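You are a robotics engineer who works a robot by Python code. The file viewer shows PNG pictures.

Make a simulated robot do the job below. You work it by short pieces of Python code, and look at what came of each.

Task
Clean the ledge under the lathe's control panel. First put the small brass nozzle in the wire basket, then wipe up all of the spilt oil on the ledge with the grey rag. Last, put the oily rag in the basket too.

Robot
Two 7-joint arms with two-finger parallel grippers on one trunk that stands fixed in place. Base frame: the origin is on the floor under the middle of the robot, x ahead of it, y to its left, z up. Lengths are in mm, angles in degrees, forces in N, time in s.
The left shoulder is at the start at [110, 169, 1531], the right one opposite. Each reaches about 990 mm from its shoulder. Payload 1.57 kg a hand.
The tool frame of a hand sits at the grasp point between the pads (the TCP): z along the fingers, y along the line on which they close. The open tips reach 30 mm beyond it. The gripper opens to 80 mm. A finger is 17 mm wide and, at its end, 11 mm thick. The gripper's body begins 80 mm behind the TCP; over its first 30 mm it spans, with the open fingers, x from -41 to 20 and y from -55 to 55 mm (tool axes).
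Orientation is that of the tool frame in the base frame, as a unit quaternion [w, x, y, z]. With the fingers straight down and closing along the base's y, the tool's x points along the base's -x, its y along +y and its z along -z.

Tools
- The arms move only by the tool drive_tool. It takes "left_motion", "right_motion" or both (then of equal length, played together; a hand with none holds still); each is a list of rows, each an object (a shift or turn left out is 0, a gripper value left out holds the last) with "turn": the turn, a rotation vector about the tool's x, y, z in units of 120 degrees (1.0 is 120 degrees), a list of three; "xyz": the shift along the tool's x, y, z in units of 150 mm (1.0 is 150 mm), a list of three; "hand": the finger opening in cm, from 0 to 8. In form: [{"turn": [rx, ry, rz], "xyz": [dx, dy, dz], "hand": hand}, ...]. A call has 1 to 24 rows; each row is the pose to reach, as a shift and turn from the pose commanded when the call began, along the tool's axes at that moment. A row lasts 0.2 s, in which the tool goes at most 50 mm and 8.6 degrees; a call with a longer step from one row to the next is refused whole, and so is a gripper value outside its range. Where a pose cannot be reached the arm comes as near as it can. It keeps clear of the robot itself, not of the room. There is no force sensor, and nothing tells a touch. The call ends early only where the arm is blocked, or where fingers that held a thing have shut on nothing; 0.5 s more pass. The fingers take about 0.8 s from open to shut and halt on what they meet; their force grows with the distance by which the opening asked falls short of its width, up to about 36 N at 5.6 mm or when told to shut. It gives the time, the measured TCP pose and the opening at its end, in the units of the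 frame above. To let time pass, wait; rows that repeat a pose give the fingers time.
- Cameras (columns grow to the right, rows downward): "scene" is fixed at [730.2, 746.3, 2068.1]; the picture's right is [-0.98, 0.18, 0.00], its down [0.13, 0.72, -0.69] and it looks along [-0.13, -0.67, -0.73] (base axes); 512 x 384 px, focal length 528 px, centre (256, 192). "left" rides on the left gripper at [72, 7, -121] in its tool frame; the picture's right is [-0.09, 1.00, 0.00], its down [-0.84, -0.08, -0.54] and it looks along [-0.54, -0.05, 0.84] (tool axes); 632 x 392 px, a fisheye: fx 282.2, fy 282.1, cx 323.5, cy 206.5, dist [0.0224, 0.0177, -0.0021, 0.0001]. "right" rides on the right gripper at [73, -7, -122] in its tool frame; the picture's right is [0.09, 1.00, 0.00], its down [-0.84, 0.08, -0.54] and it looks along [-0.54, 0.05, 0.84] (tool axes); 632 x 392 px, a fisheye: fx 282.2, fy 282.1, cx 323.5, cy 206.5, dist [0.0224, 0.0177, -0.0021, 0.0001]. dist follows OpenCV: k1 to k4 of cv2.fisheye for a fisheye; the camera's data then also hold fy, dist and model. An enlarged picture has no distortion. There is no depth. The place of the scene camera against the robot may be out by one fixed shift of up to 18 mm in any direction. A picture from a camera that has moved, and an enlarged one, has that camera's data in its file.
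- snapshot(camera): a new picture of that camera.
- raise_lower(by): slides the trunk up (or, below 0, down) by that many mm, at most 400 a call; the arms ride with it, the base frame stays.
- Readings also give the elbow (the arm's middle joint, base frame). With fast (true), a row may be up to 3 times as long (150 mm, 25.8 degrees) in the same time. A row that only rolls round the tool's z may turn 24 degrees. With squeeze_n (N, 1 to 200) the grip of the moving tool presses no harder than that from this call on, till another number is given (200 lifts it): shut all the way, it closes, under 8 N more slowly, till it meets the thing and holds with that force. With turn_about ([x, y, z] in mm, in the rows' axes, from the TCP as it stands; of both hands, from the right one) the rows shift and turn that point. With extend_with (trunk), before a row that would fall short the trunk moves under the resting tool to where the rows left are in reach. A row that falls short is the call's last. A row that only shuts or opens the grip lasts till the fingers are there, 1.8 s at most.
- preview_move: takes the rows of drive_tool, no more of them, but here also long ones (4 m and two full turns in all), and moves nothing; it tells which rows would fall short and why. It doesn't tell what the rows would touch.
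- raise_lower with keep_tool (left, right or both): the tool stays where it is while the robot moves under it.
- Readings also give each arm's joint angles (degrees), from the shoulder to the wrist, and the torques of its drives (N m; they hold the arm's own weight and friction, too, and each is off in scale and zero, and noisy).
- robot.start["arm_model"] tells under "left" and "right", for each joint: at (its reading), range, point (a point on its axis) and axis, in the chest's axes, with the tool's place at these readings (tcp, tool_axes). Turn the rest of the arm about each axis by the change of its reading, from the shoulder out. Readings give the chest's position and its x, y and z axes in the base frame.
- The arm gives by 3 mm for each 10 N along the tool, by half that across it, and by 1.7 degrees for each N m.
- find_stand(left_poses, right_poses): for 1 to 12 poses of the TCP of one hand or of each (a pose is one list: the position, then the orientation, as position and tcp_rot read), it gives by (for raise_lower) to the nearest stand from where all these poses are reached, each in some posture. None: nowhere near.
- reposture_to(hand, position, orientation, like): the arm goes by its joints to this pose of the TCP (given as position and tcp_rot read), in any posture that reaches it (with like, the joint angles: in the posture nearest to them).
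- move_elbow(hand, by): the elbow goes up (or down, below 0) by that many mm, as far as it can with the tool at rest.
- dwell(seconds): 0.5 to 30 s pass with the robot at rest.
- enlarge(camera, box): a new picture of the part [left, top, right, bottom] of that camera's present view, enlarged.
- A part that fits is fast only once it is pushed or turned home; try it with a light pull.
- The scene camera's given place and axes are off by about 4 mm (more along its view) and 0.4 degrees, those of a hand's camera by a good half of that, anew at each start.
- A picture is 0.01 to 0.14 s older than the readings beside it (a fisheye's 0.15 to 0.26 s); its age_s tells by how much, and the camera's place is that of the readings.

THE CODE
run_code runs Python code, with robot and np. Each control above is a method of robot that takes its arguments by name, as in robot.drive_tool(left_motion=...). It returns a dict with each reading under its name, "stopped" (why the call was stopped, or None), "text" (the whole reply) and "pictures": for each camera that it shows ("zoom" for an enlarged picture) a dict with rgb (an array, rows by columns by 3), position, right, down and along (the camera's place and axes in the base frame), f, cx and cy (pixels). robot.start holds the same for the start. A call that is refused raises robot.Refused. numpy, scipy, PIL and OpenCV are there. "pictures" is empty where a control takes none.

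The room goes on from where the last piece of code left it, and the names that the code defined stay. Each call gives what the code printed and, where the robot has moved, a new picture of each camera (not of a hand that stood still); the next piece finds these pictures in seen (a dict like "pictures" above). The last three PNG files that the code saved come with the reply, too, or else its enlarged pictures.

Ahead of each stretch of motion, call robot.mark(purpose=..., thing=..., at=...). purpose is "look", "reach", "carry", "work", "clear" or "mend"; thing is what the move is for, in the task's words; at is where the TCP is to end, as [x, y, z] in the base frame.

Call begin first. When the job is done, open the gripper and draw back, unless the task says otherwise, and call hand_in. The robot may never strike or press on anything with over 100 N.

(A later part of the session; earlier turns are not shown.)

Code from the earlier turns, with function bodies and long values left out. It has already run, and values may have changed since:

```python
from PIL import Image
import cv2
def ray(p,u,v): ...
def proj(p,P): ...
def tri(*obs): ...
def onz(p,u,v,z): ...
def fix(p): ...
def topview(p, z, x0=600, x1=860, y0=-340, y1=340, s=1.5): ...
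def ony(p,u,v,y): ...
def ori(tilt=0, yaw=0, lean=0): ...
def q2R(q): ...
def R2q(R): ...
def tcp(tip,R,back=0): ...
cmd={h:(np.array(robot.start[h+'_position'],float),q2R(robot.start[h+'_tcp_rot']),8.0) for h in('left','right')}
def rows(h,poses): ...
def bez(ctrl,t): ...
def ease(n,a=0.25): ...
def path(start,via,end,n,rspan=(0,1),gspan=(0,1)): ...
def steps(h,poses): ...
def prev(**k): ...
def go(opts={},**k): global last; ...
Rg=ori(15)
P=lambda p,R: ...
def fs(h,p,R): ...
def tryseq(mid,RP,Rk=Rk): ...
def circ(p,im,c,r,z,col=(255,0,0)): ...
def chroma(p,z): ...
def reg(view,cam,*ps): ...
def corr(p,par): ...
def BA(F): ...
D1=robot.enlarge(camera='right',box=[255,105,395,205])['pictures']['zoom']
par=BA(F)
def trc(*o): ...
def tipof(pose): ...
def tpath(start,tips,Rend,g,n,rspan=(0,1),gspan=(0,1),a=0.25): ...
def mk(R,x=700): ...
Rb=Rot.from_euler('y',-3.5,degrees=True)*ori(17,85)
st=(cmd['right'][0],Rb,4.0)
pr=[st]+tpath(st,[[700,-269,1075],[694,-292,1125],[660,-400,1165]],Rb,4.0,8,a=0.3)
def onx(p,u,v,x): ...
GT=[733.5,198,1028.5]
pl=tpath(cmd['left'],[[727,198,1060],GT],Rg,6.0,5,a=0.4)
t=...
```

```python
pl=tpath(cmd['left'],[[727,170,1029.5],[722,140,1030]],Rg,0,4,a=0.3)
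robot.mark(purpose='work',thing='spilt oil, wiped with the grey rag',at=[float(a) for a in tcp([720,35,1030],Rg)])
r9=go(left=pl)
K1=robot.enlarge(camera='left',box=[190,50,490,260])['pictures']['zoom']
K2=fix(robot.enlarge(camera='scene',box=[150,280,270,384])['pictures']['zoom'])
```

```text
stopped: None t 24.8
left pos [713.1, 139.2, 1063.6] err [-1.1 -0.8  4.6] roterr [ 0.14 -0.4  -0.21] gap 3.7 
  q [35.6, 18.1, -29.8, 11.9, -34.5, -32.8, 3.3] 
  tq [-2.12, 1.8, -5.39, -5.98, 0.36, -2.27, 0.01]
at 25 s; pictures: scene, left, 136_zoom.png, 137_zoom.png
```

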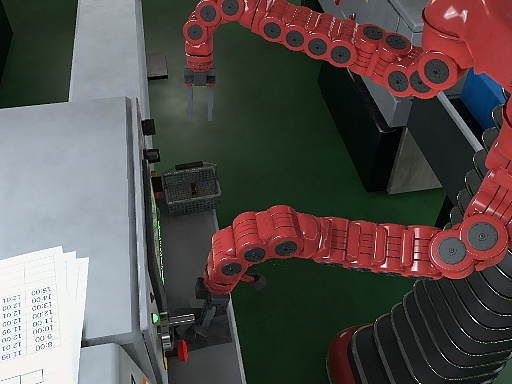

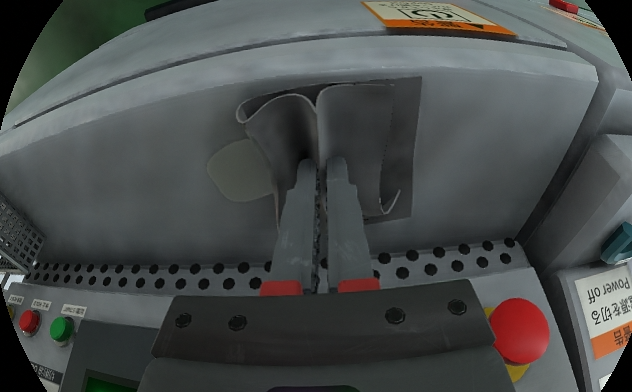

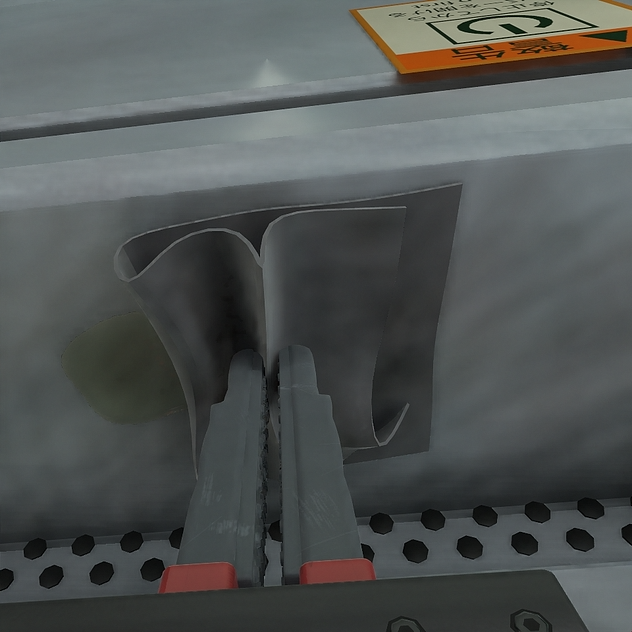

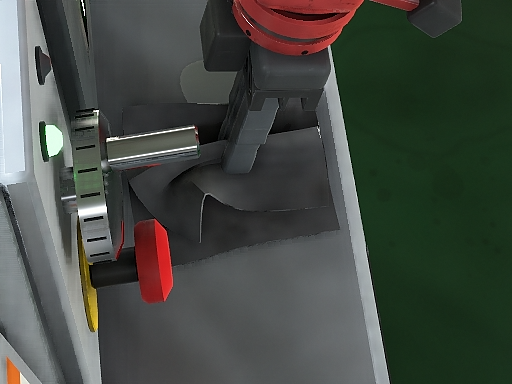

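```python
pl=tpath(cmd['left'],[[720,80,1030],[720,0,1030]],Rg,0,9,a=0.2)
t=robot.preview_move(left_motion=rows('left',pl))['text'];print(t,steps('left',pl))
def look(box=[190,50,520,260],sbox=[150,235,270,345]):
    global K1,K2,KL
    K1=robot.enlarge(camera='left',box=box)['pictures']['zoom'];K1['cam']='L'
    K2=fix(robot.enlarge(camera='scene',box=sbox)['pictures']['zoom']);K2['cam']='S'
    KL=robot.snapshot(camera='left')['pictures']['left'];KL['cam']='L'
    Image.fromarray(K1['rgb']).save('k1.png');Image.fromarray(K2['rgb']).save('k2.png')
    Image.fromarray(np.clip(1.5*np.vstack([topview(corr(p,par),1028,640,810,-80,280,2.5) for p in (KL,K2)]),0,255).astype(np.uint8)).save('top.png')
if 'every row' in t:
    robot.mark(purpose='work',thing='spilt oil, wiped with the grey rag',at=[float(a) for a in pl[-1][0]])
    r10=go(left=pl);look()
```

```text
every row is in reach (np.float64(19.4), np.float64(0.0))
stopped: None t 27.0
left pos [711.4, -1.2, 1062.1] err [-0.8 -1.2  3.1] roterr [ 0.21 -0.17  0.14] gap 3.8 
  q [18.7, 22.0, -26.0, 8.2, -26.1, -30.9, 24.1] 
  tq [-3.41, -2.99, -5.0, -8.11, 0.78, -2.3, 0.06]
at 27 s; pictures: scene, left, k1.png, k2.png, top.png
```

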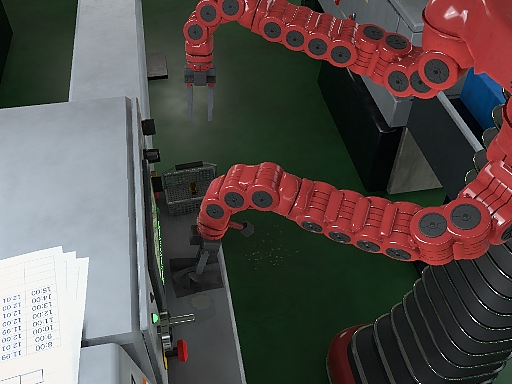

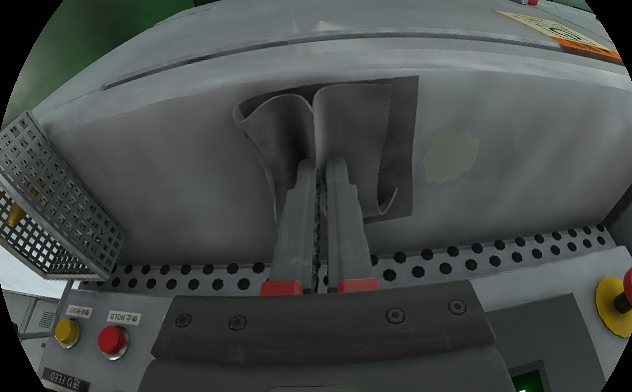

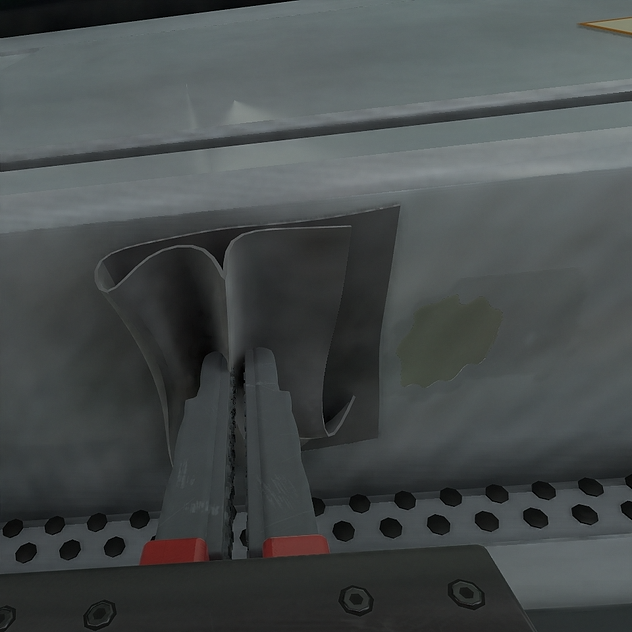

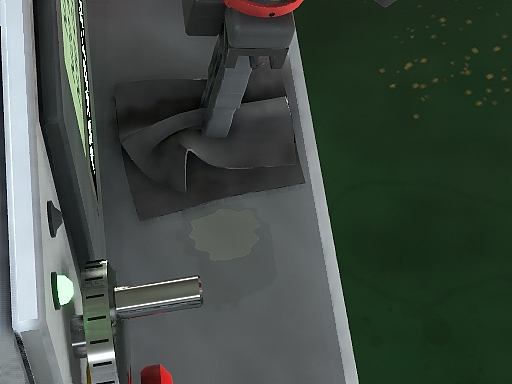

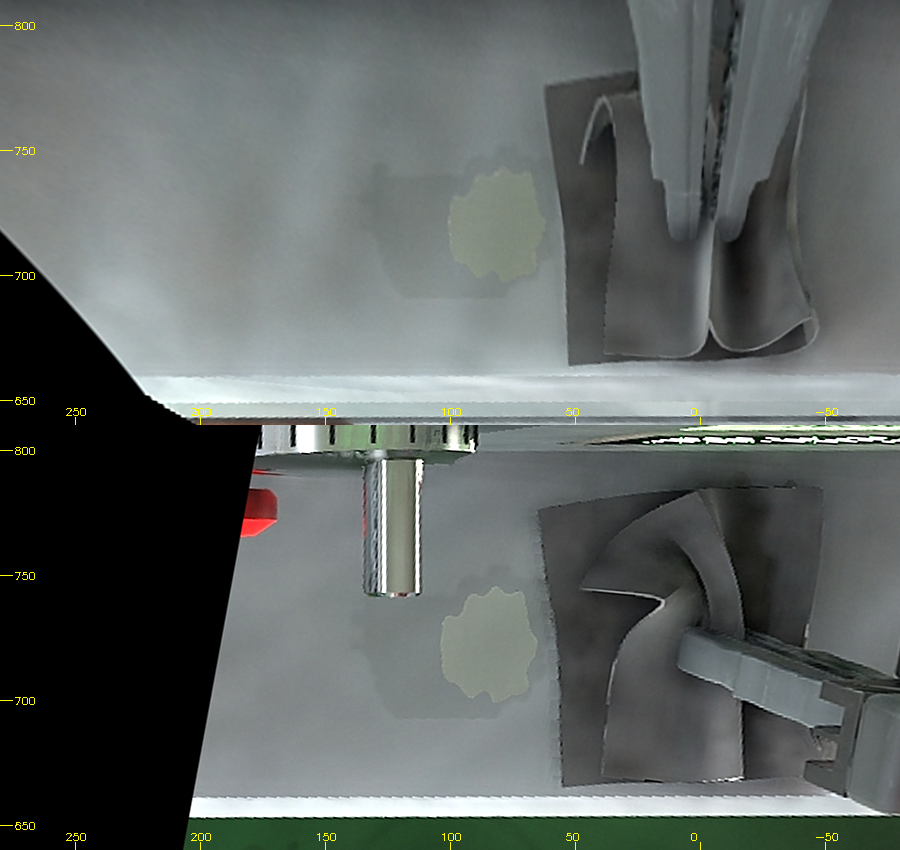

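```python
pl=tpath(cmd['left'],[[729,55,1030],[732,105,1030],[723,128,1030],[713,105,1030],[713,60,1030],[719,-12,1030]],Rg,0,24,a=0.08)
t=robot.preview_move(left_motion=rows('left',pl))['text'];print(t,steps('left',pl))
if 'every row' in t:
    robot.mark(purpose='work',thing='spilt oil, wiped with the grey rag',at=[float(a) for a in pl[-1][0]])
    r11=go(left=pl);look()
```

```text
every row is in reach (np.float64(12.4), np.float64(0.0))
stopped: None t 32.1
left pos [710.0, -12.1, 1063.2] err [-1.2 -0.1  4.2] roterr [ 0.23 -0.17  0.03] gap 2.2 
  q [17.1, 22.1, -25.8, 8.2, -26.1, -30.9, 25.1] 
  tq [-2.42, 4.23, -4.99, -2.45, 0.43, -1.33, 0.04]
at 32 s; pictures: scene, left, k1.png, k2.png, top.png
```

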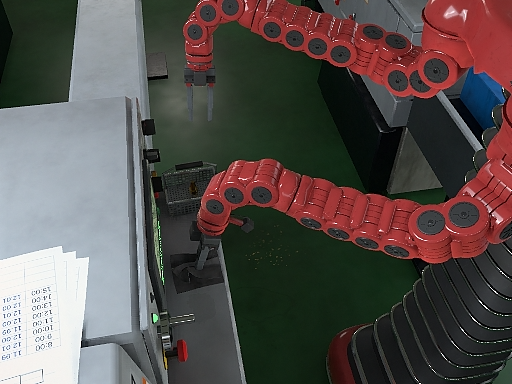

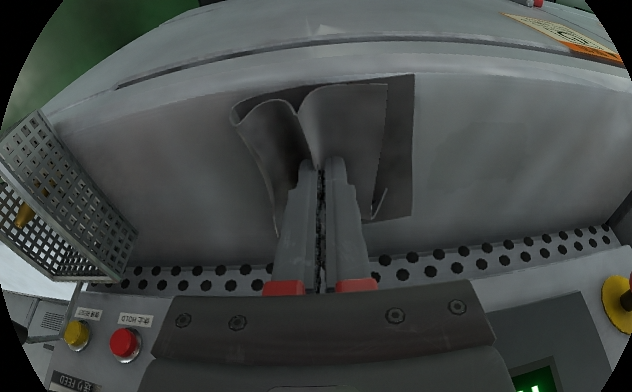

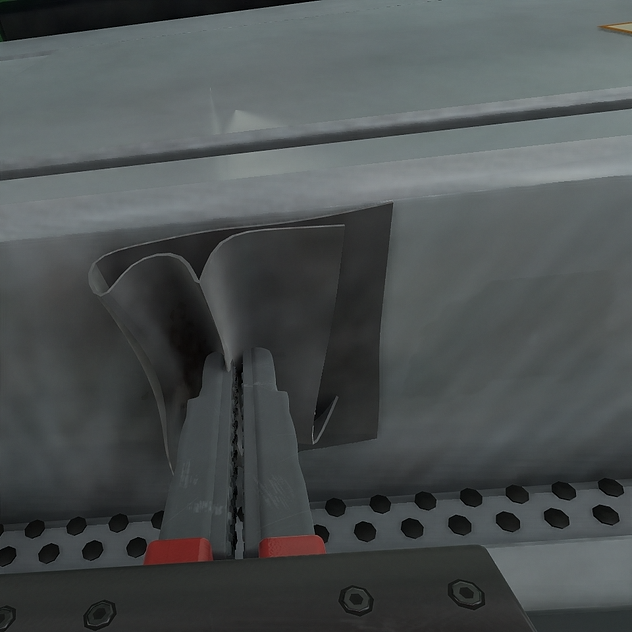

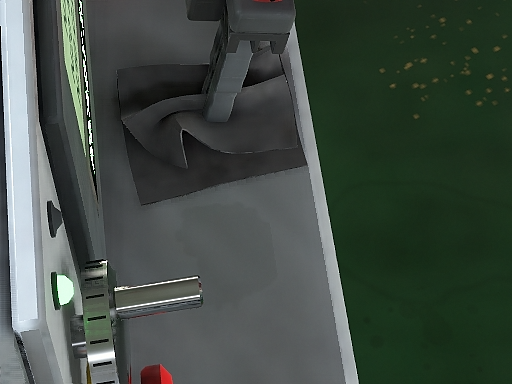

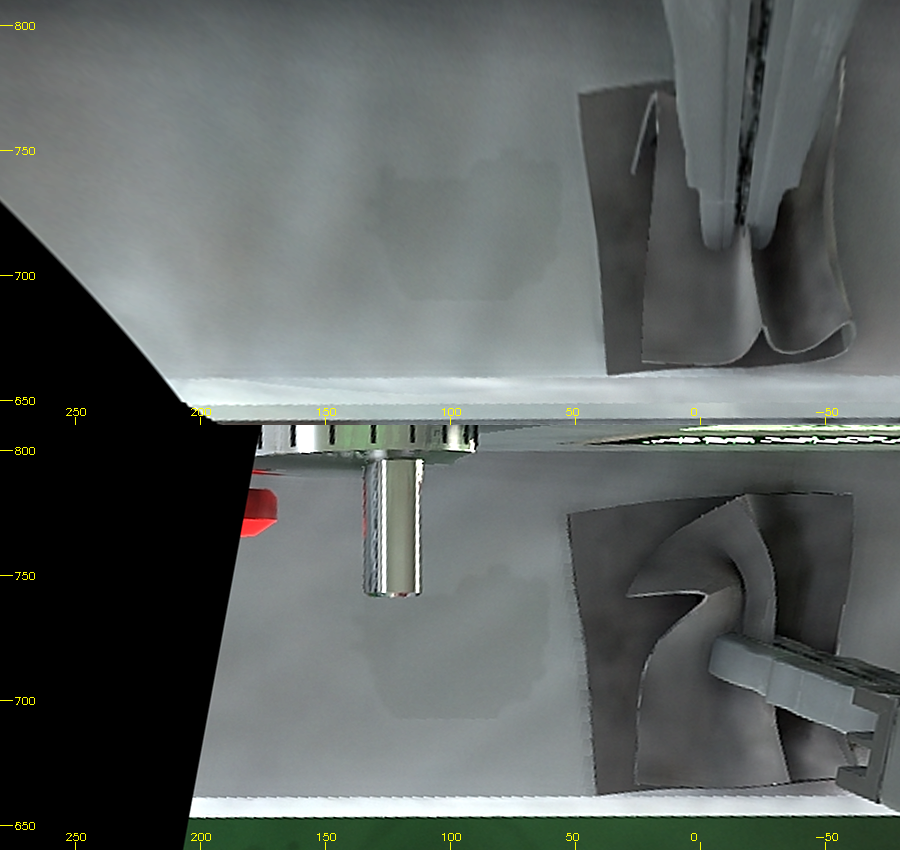

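```python
import os,glob
print(sorted(os.listdir('.'))[-30:])
def scn(r): 
    p=fix(r['pictures']['scene']);p['cam']='S';return p
print(r10['pictures'].keys(),r11['pictures'].keys())
M1=fix(robot.enlarge(camera='scene',box=[172,280,236,328])['pictures']['zoom']);M1['cam']='S'
def stretch(a,lo=2,hi=98):
    a=a.astype(float);l,h=np.percentile(a,[lo,hi]);return np.clip((a-l)/(h-l)*255,0,255).astype(np.uint8)
Image.fromarray(np.hstack([M1['rgb'],np.clip((M1['rgb'].astype(float)-65)*6,0,255).astype(np.uint8)])).save('m1.png')
M2=robot.enlarge(camera='left',box=[275,125,365,215])['pictures']['zoom']
Image.fromarray(stretch(M2['rgb'],0.5,99.9)).save('m2.png')
M3=fix(robot.enlarge(camera='scene',box=[166,245,230,297])['pictures']['zoom'])
Image.fromarray(cv2.resize(stretch(M3['rgb'],0.5,96),None,fx=2,fy=2)).save('m3.png')
```

```text
['.link', '.mark', '.new', '.shown', 'b1.png', 'b2.png', 'bk.png', 'd3.png', 'i2.png', 'k1.png', 'k2.png', 'n.png', 'now.json', 'pics', 'printed.txt', 'top.png', 'wr.png']
dict_keys([]) dict_keys([])
at 32 s; pictures: m1.png, m2.png, m3.png
```

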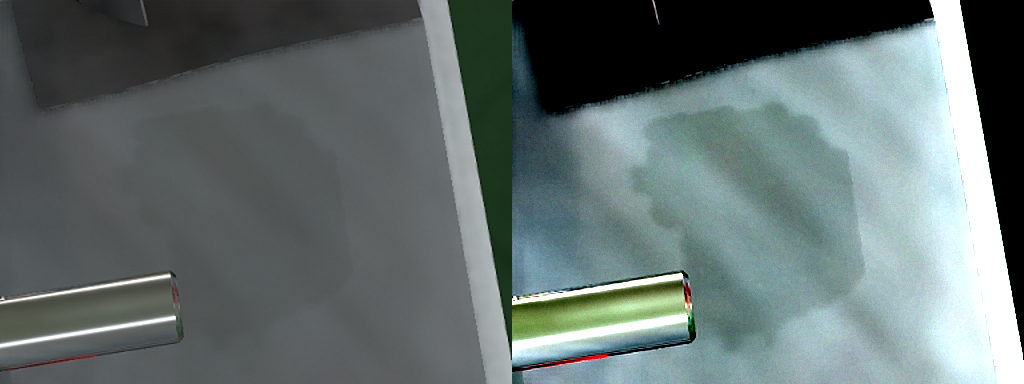

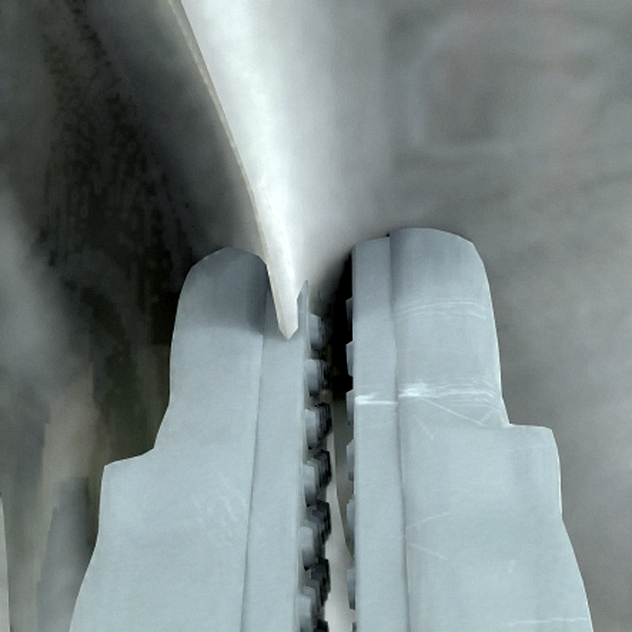

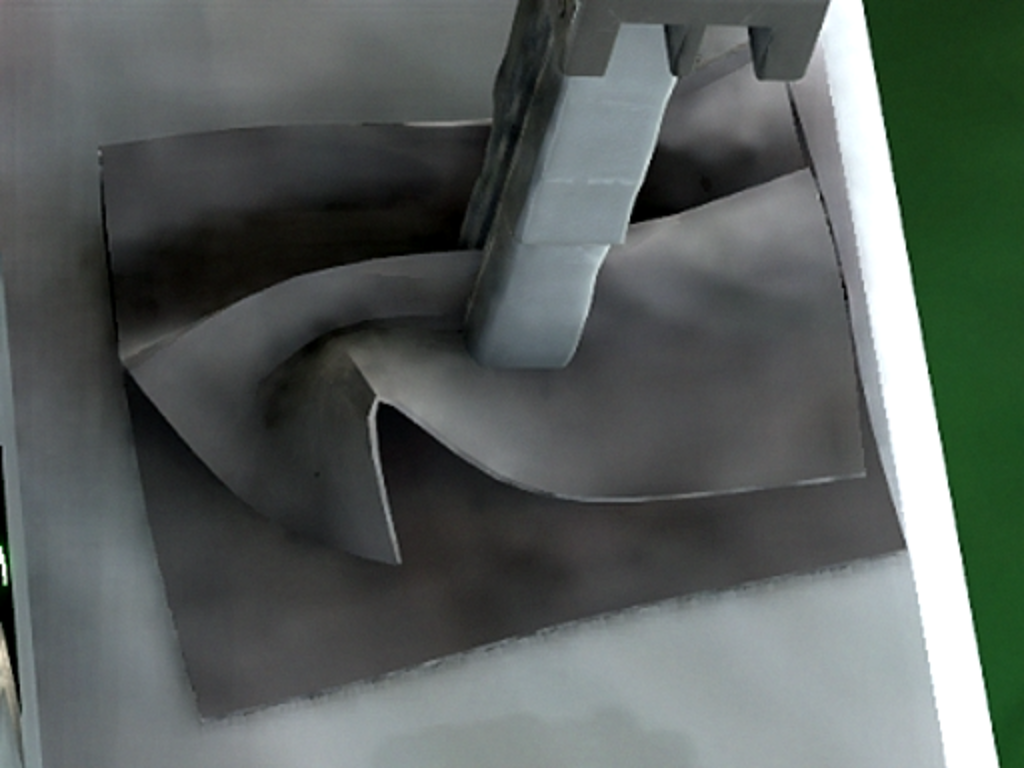

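```python
fl=sorted(glob.glob('pics/*.png'));print([(f,Image.open(f).size) for f in fl[-18:]])
```

```text
[('pics/138_left.png', (632, 392)), ('pics/138_right.png', (632, 392)), ('pics/138_scene.png', (512, 384)), ('pics/141_zoom.png', (632, 632)), ('pics/142_zoom.png', (512, 384)), ('pics/143_left.png', (632, 392)), ('pics/144_left.png', (632, 392)), ('pics/144_right.png', (632, 392)), ('pics/144_scene.png', (512, 384)), ('pics/147_zoom.png', (632, 632)), ('pics/148_zoom.png', (512, 384)), ('pics/149_left.png', (632, 392)), ('pics/150_left.png', (632, 392)), ('pics/150_right.png', (632, 392)), ('pics/150_scene.png', (512, 384)), ('pics/151_zoom.png', (512, 384)), ('pics/152_zoom.png', (632, 632)), ('pics/153_zoom.png', (512, 384))]
at 32 s; pictures: none, as the robot has not moved
```

```python
a=np.array(Image.open('pics/142_zoom.png').convert('RGB')).astype(float);b=np.array(Image.open('pics/148_zoom.png').convert('RGB')).astype(float)
def crop(a): return cv2.resize(np.clip((cv2.GaussianBlur(a,(0,0),0.8)[185:325,160:310]-65)*6,0,255).astype(np.uint8),None,fx=3,fy=3)
d=cv2.GaussianBlur(b-a,(0,0),1.5)
Image.fromarray(np.hstack([crop(a),crop(b),crop(d*2+86)])).save('cmp.png')
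for im in(a,b):
    i=im[245:275,263:270].mean((0,1));o=im[245:275,278:285].mean((0,1));print(i.round(1),o.round(1),(i/o).round(3))
```

```text
[83.1 88.2 87.7] [91.5 95.8 96.5] [0.908 0.921 0.909]
[84.4 89.3 89. ] [91.7 96.2 96.8] [0.92  0.928 0.919]
at 32 s; pictures: cmp.png
```

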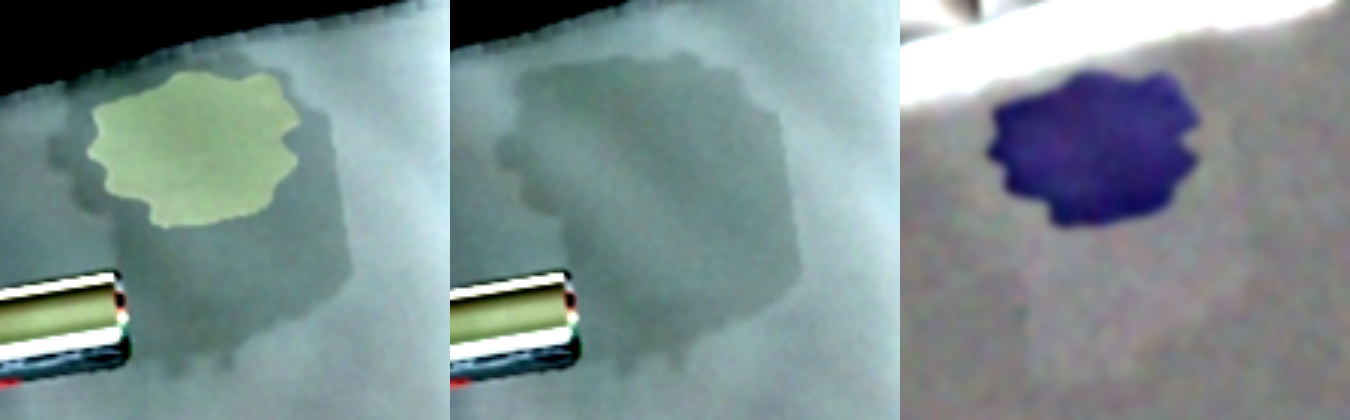

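```python
def avg(n=3): return np.mean([robot.enlarge(camera='scene',box=[150,235,270,345])['pictures']['zoom']['rgb'].astype(float) for i in range(n)],0)
b=avg()
r=robot.dwell(seconds=6);print(r['time'],r['left_position'],r['left_finger_gap'])
c_=avg()
for im in(a,b,c_):
    i=im[245:275,263:270].mean((0,1));o=im[245:275,278:285].mean((0,1));i2=im[215:250,205:250].mean((0,1));print(i.round(1),o.round(1),(i/o).round(3),(i2/o).round(3))
d=cv2.GaussianBlur(c_-b,(0,0),1.5)
Image.fromarray(np.hstack([crop(b),crop(c_),crop(d*5+86)])).save('cmp.png')
```

```text
38.1 [710.0, -12.3, 1063.2] 2.2
[83.1 88.2 87.7] [91.5 95.8 96.5] [0.908 0.921 0.909] [0.974 0.989 0.914]
[84.5 89.3 89.2] [91.6 96.1 96.8] [0.923 0.929 0.922] [0.903 0.912 0.9  ]
[86.2 91.3 91.1] [91.8 96.1 96.9] [0.939 0.95  0.941] [0.917 0.929 0.918]
at 38 s; pictures: scene, cmp.png
```

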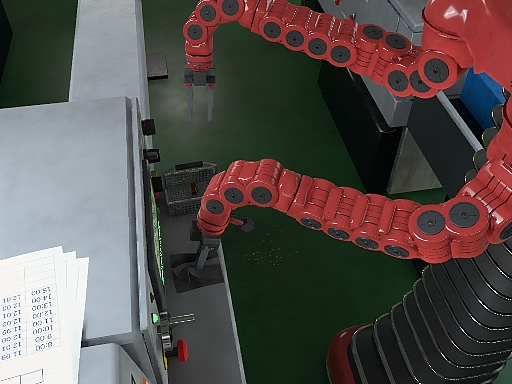

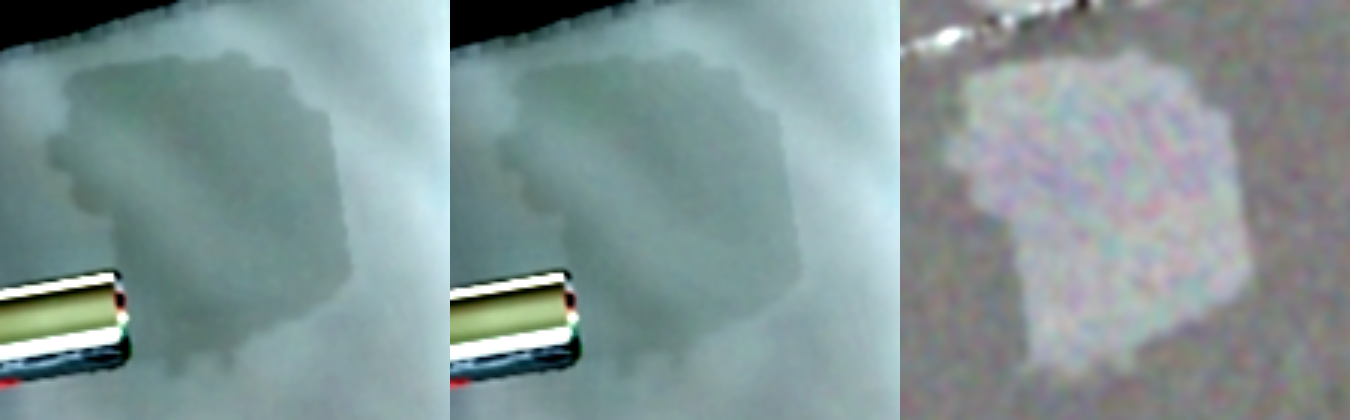

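```python
Rk=ori(15,0,18)
pl=tpath(cmd['left'],[[717,-14,1090],[712,-38,1180],[704,-120,1255],[702,-205,1272]],Rk,0,18,rspan=(0.35,1),a=0.3)
Rk2=ori(17,0,35)
t=robot.preview_move(left_motion=rows('left',pl+[(tcp([704,-205,1150],Rk),Rk,0),(tcp([704,-210,1105],Rk2),Rk2,0),(tcp([704,-250,1065],Rk2),Rk2,0)]))['text'];print(t,steps('left',pl))
if 'every row' in t:
    robot.mark(purpose='carry',thing='oily rag',at=[float(a) for a in tcp([704,-245,1065],Rk2)])
    r12=go(left=pl)
    N1=fix(robot.enlarge(camera='scene',box=[130,90,290,230])['pictures']['zoom']);N1['cam']='S'
    N2=robot.enlarge(camera='left',box=[170,30,470,270])['pictures']['zoom'];N2['cam']='L'
    N3=fix(robot.enlarge(camera='scene',box=[130,215,290,384])['pictures']['zoom']);N3['cam']='S'
```

```text
every row is in reach (np.float64(28.0), np.float64(1.5))
stopped: None t 42.8
left pos [692.1, -195.8, 1301.2] err [-2.1  0.2  1.6] roterr [ 0.02 -0.24 -0.01] gap 2.2 
  q [-11.8, 32.8, -11.2, 7.2, 9.0, -34.3, 40.9] 
  tq [-0.53, 18.35, 0.25, 5.04, 0.17, 0.6, -0.02]
at 43 s; pictures: scene, left, 164_zoom.png, 165_zoom.png, 166_zoom.png
```

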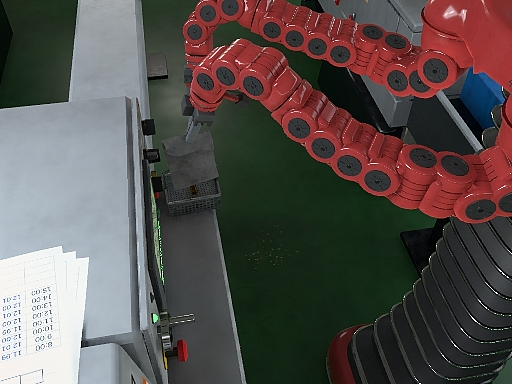

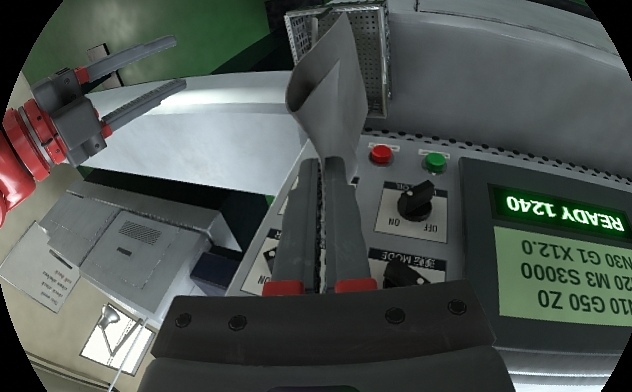

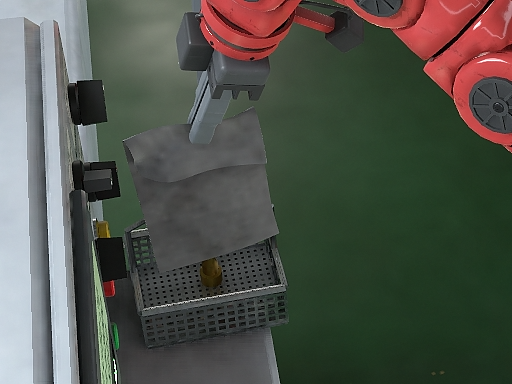

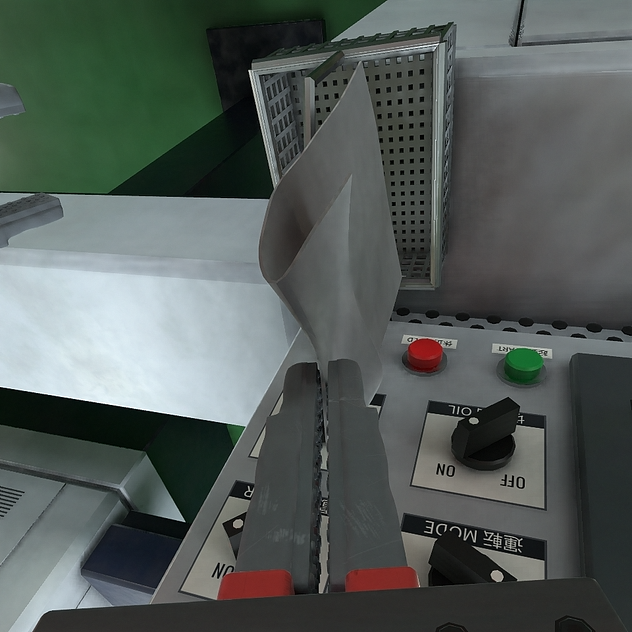

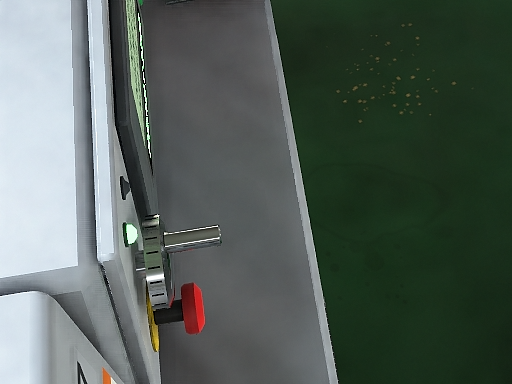

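```python
print('near bottom',trc((N2,360,61),(N1,278,233)))
print('far bottom',trc((N2,401,275),(N1,160,272)))
print('flap near',trc((N2,350,174),(N1,266,163)))
print('top near',trc((N2,277,280),(N1,255,108)))
print('top far',trc((N2,381,385),(N1,124,141)))
print('knob',trc((N2,514,400),(N1,121,237)))
N4=robot.snapshot(camera='right')['pictures']['right'];N4['cam']='R'
Image.fromarray(cv2.resize(N4['rgb'][120:330,170:470],None,fx=3,fy=3,interpolation=cv2.INTER_CUBIC)).save('n4.png')
N5=robot.enlarge(camera='left',box=[385,0,600,190])['pictures']['zoom'];N5['cam']='L'
Image.fromarray(N5['rgb']).save('n5.png')
Image.fromarray(np.clip((cv2.resize(N3['rgb'][:,130:350],None,fx=2.5,fy=2.5).astype(float)-50)*4,0,255).astype(np.uint8)).save('n3.png')
```

```text
near bottom (array([ 636.3, -229.1, 1112.8]), [1.0, 1.0])
far bottom (array([ 750.5, -207.2, 1103.8]), [0.3, 0.3])
flap near (array([ 645.8, -204.6, 1225.4]), [0.5, 0.5])
top near (array([ 651.5, -209.4, 1285.1]), [1.0, 1.0])
top far (array([ 750.3, -205.5, 1243.1]), [23.3, 23.3])
knob (array([ 767. , -137. , 1210.3]), [13.0, 13.0])
at 44 s; pictures: n4.png, n5.png, n3.png
```

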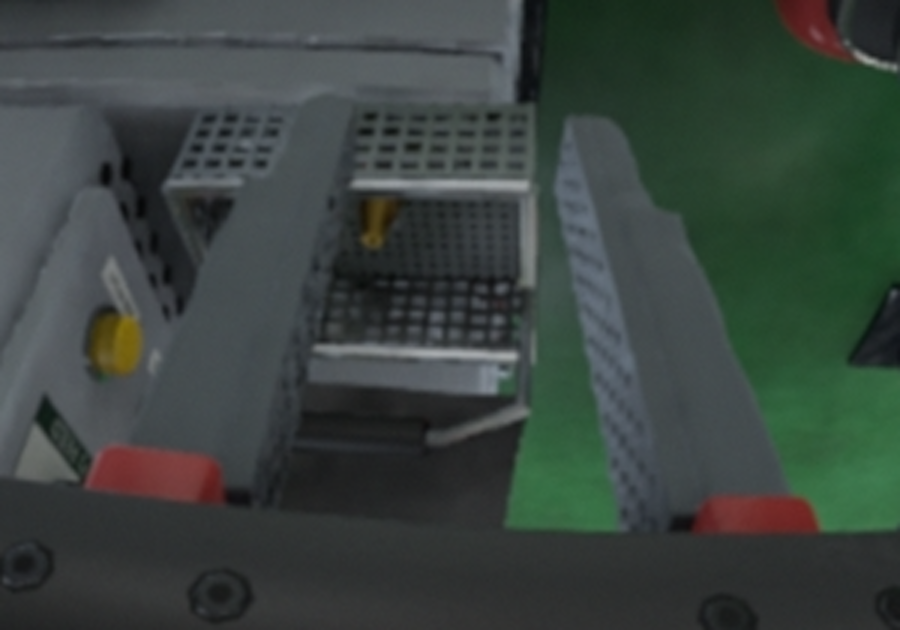

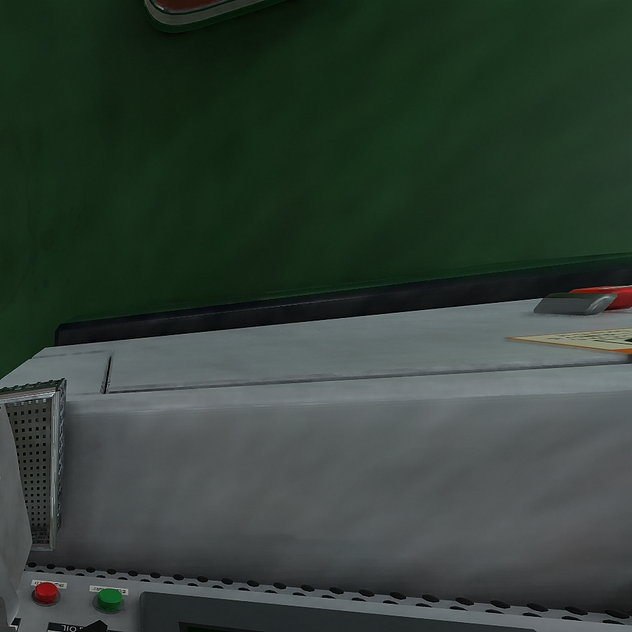

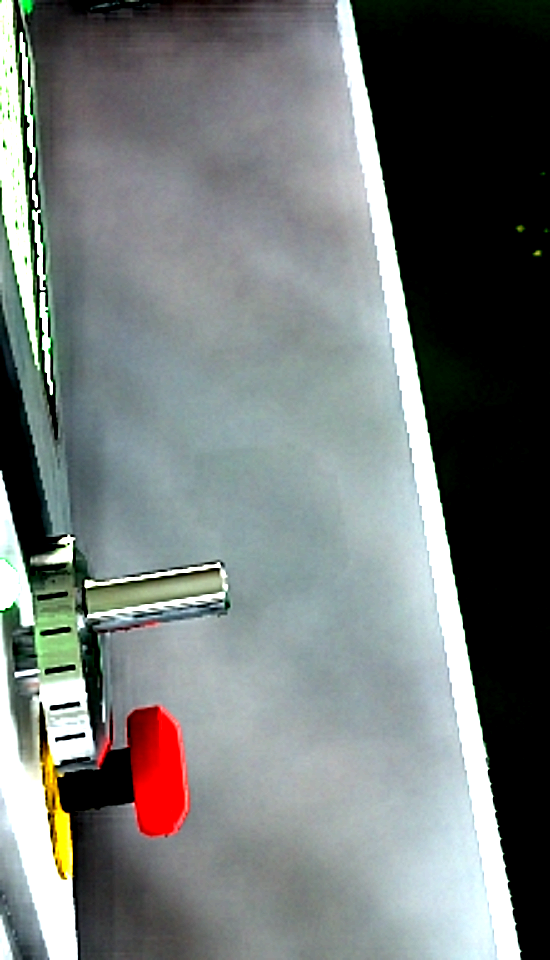

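```python
print('top far',ony(corr(N1,par),124,141,-210))
Rk=ori(17,0,20)
pl=tpath(cmd['left'],[[712,-206,1260],[714,-208,1235],[714,-209,1205]],Rk,0,7,a=0.3)
t=robot.preview_move(left_motion=rows('left',pl))['text'];print(t,steps('left',pl))
def lookb():
    global N1,N2,N4
    N1=fix(robot.enlarge(camera='scene',box=[135,130,255,225])['pictures']['zoom']);N1['cam']='S'
    N2=robot.enlarge(camera='left',box=[190,20,470,260])['pictures']['zoom'];N2['cam']='L'
    N4=robot.enlarge(camera='right',box=[215,140,375,300])['pictures']['zoom'];N4['cam']='R'
    Image.fromarray(cv2.resize(np.clip(N1['rgb']*1.6,0,255).astype(np.uint8),None,fx=2,fy=2,interpolation=cv2.INTER_CUBIC)).save('n1.png')
    Image.fromarray(np.clip(N2['rgb']*1.4,0,255).astype(np.uint8)).save('n2.png');Image.fromarray(np.clip(N4['rgb']*1.4,0,255).astype(np.uint8)).save('n4.png')
if 'every row' in t:
    robot.mark(purpose='carry',thing='oily rag',at=[float(a) for a in tcp([704,-245,1065],Rk2)])
    r13=go(left=pl);lookb()
```

```text
top far [ 763.4 -210.  1264.2]
every row is in reach (np.float64(14.6), np.float64(0.4))
stopped: None t 45.8
left pos [703.7, -197.7, 1233.3] err [-1.5  1.5  1.3] roterr [-0.11 -0.2  -0.18] gap 2.2 
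  q [-10.6, 28.5, -12.5, 9.5, 3.6, -32.7, 39.4] 
  tq [-1.37, 18.08, -1.54, 5.75, 0.16, 0.54, 0.07]
at 46 s; pictures: scene, left, n1.png, n2.png, n4.png
```

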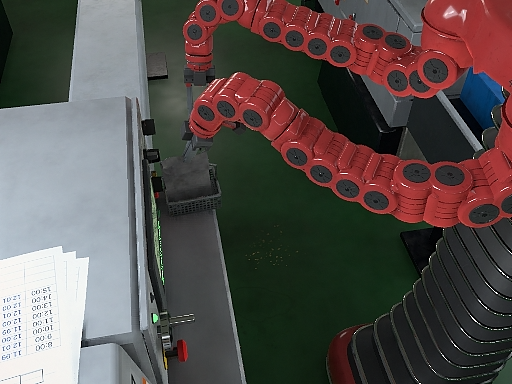

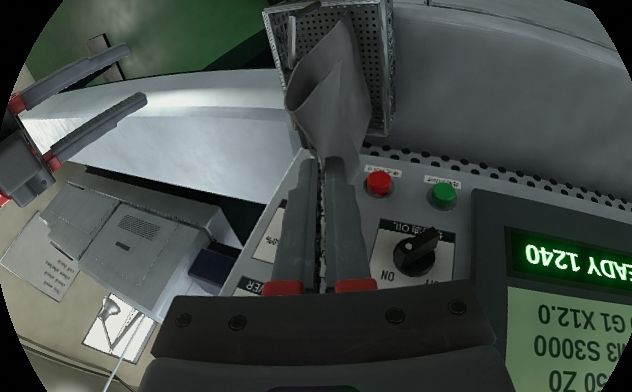

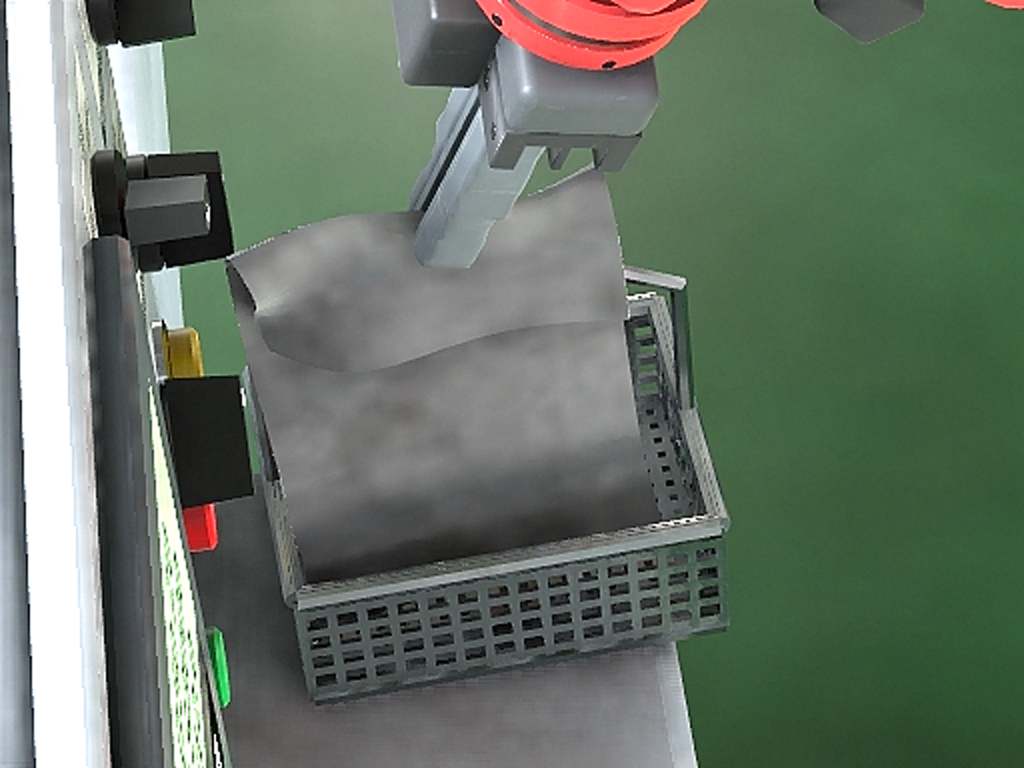

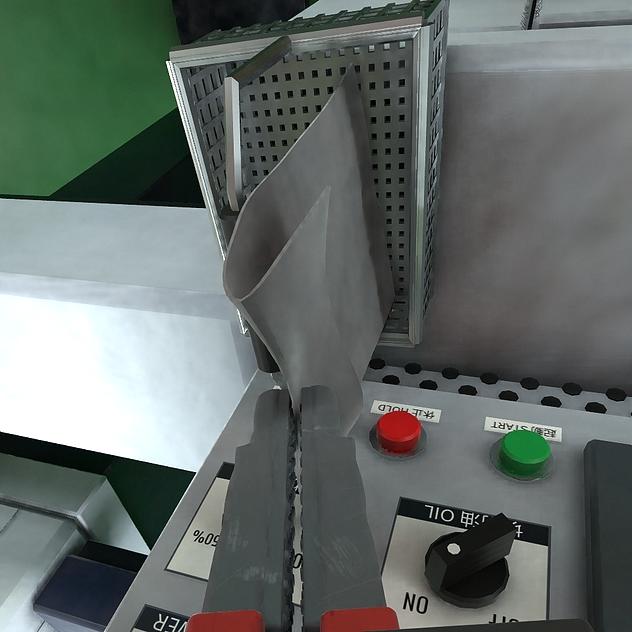

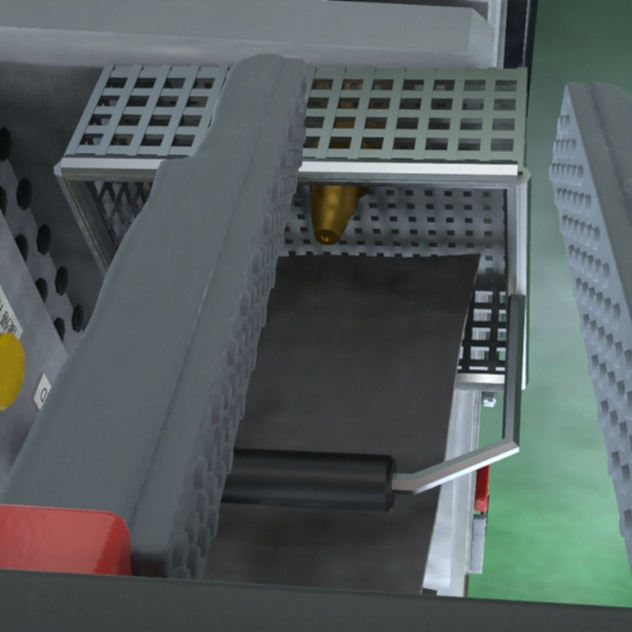

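```python
print('near bottom',trc((N2,351,63),(N4,481,254)),'top near',trc((N2,240,300),(N1,301,82)))
Rk=ori(17,0,28)
pl=tpath(cmd['left'],[[709,-216,1185],[707,-213,1150],[706,-218,1122]],Rk,0,8,a=0.25)
t=robot.preview_move(left_motion=rows('left',pl))['text'];print(t,steps('left',pl))
if 'every row' in t:
    robot.mark(purpose='carry',thing='oily rag',at=[float(a) for a in tcp([704,-245,1065],Rk2)])
    r14=go(left=pl);lookb()
```

```text
near bottom (array([ 652.1, -232.1, 1045.8]), [0.4, 0.4]) top near (array([ 663.7, -215.6, 1217.1]), [1.6, 1.6])
every row is in reach (np.float64(14.6), np.float64(1.0))
stopped: None t 49.2
left pos [694.8, -203.9, 1150.0] err [-2.4  0.6  2.7] roterr [0.14 0.06 0.03] gap 2.2 
  q [-9.3, 22.4, -13.1, 13.0, 3.6, -30.5, 36.3] 
  tq [-0.48, 17.73, -2.93, 6.59, 0.39, 0.47, 0.07]
at 49 s; pictures: scene, left, n1.png, n2.png, n4.png
```

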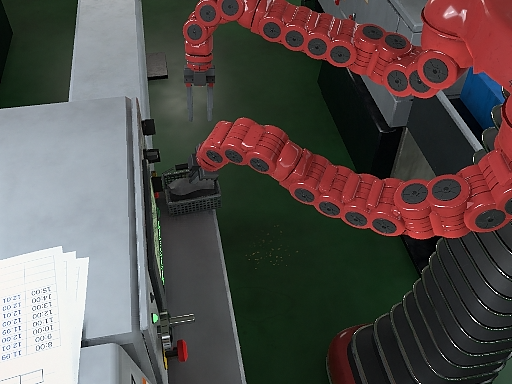

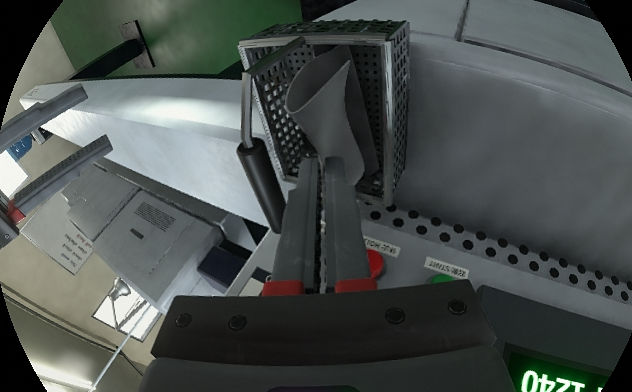

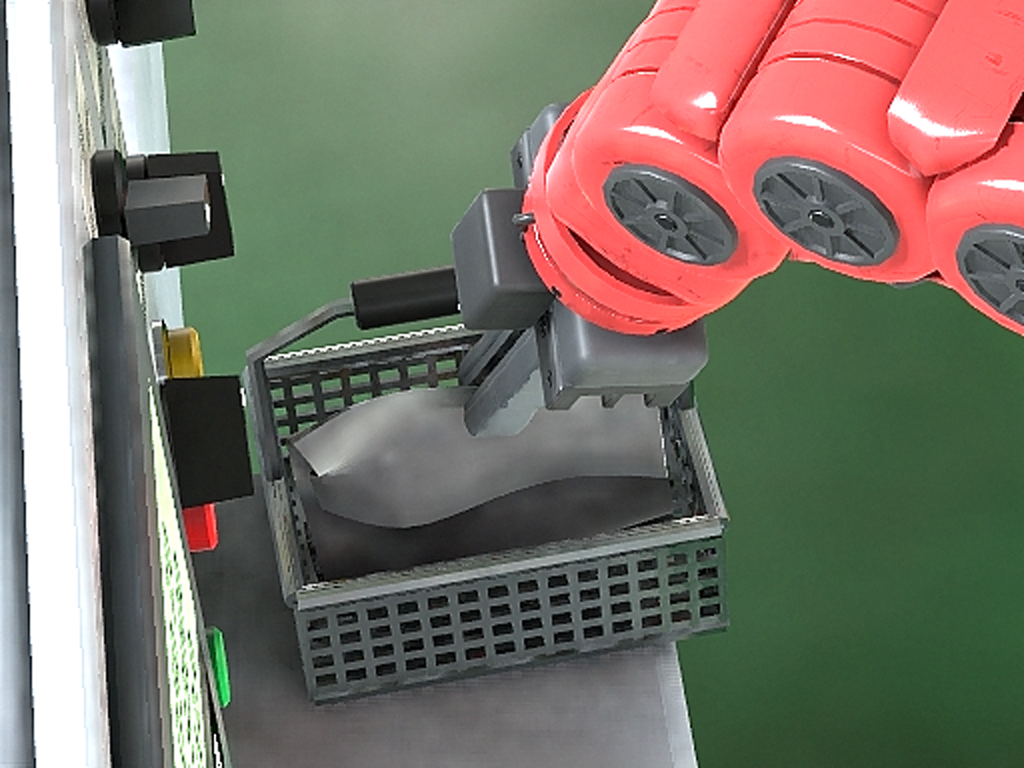

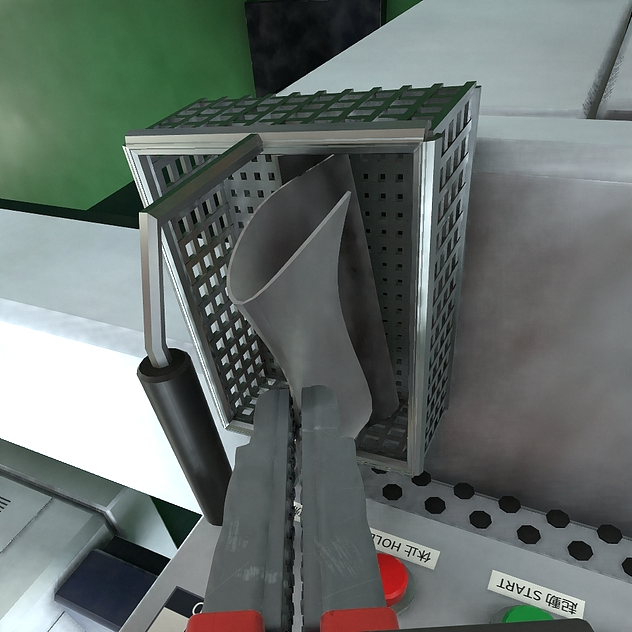

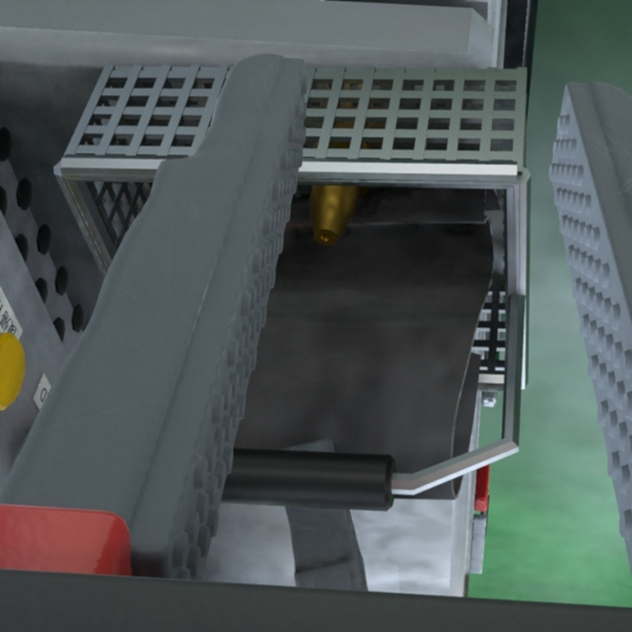

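```python
Rk=ori(17,0,26)
pl=tpath(cmd['left'],[[708,-227,1092],[710,-234,1060]],Rk,0,6,a=0.3)
t=robot.preview_move(left_motion=rows('left',pl))['text'];print(t,steps('left',pl))
if 'every row' in t:
    robot.mark(purpose='carry',thing='oily rag',at=[float(a) for a in pl[-1][0]])
    r15=go(left=pl);lookb()
```

```text
every row is in reach (np.float64(15.3), np.float64(0.3))
stopped: None t 51.1
left pos [698.4, -222.4, 1088.8] err [-2.8 -1.   3. ] roterr [0.16 0.14 0.08] gap 2.2 
  q [-10.9, 23.4, -12.4, 8.1, 3.3, -25.3, 36.3] 
  tq [-1.55, 16.87, -2.77, 6.01, 0.3, 0.22, 0.07]
at 51 s; pictures: scene, left, n1.png, n2.png, n4.png
```

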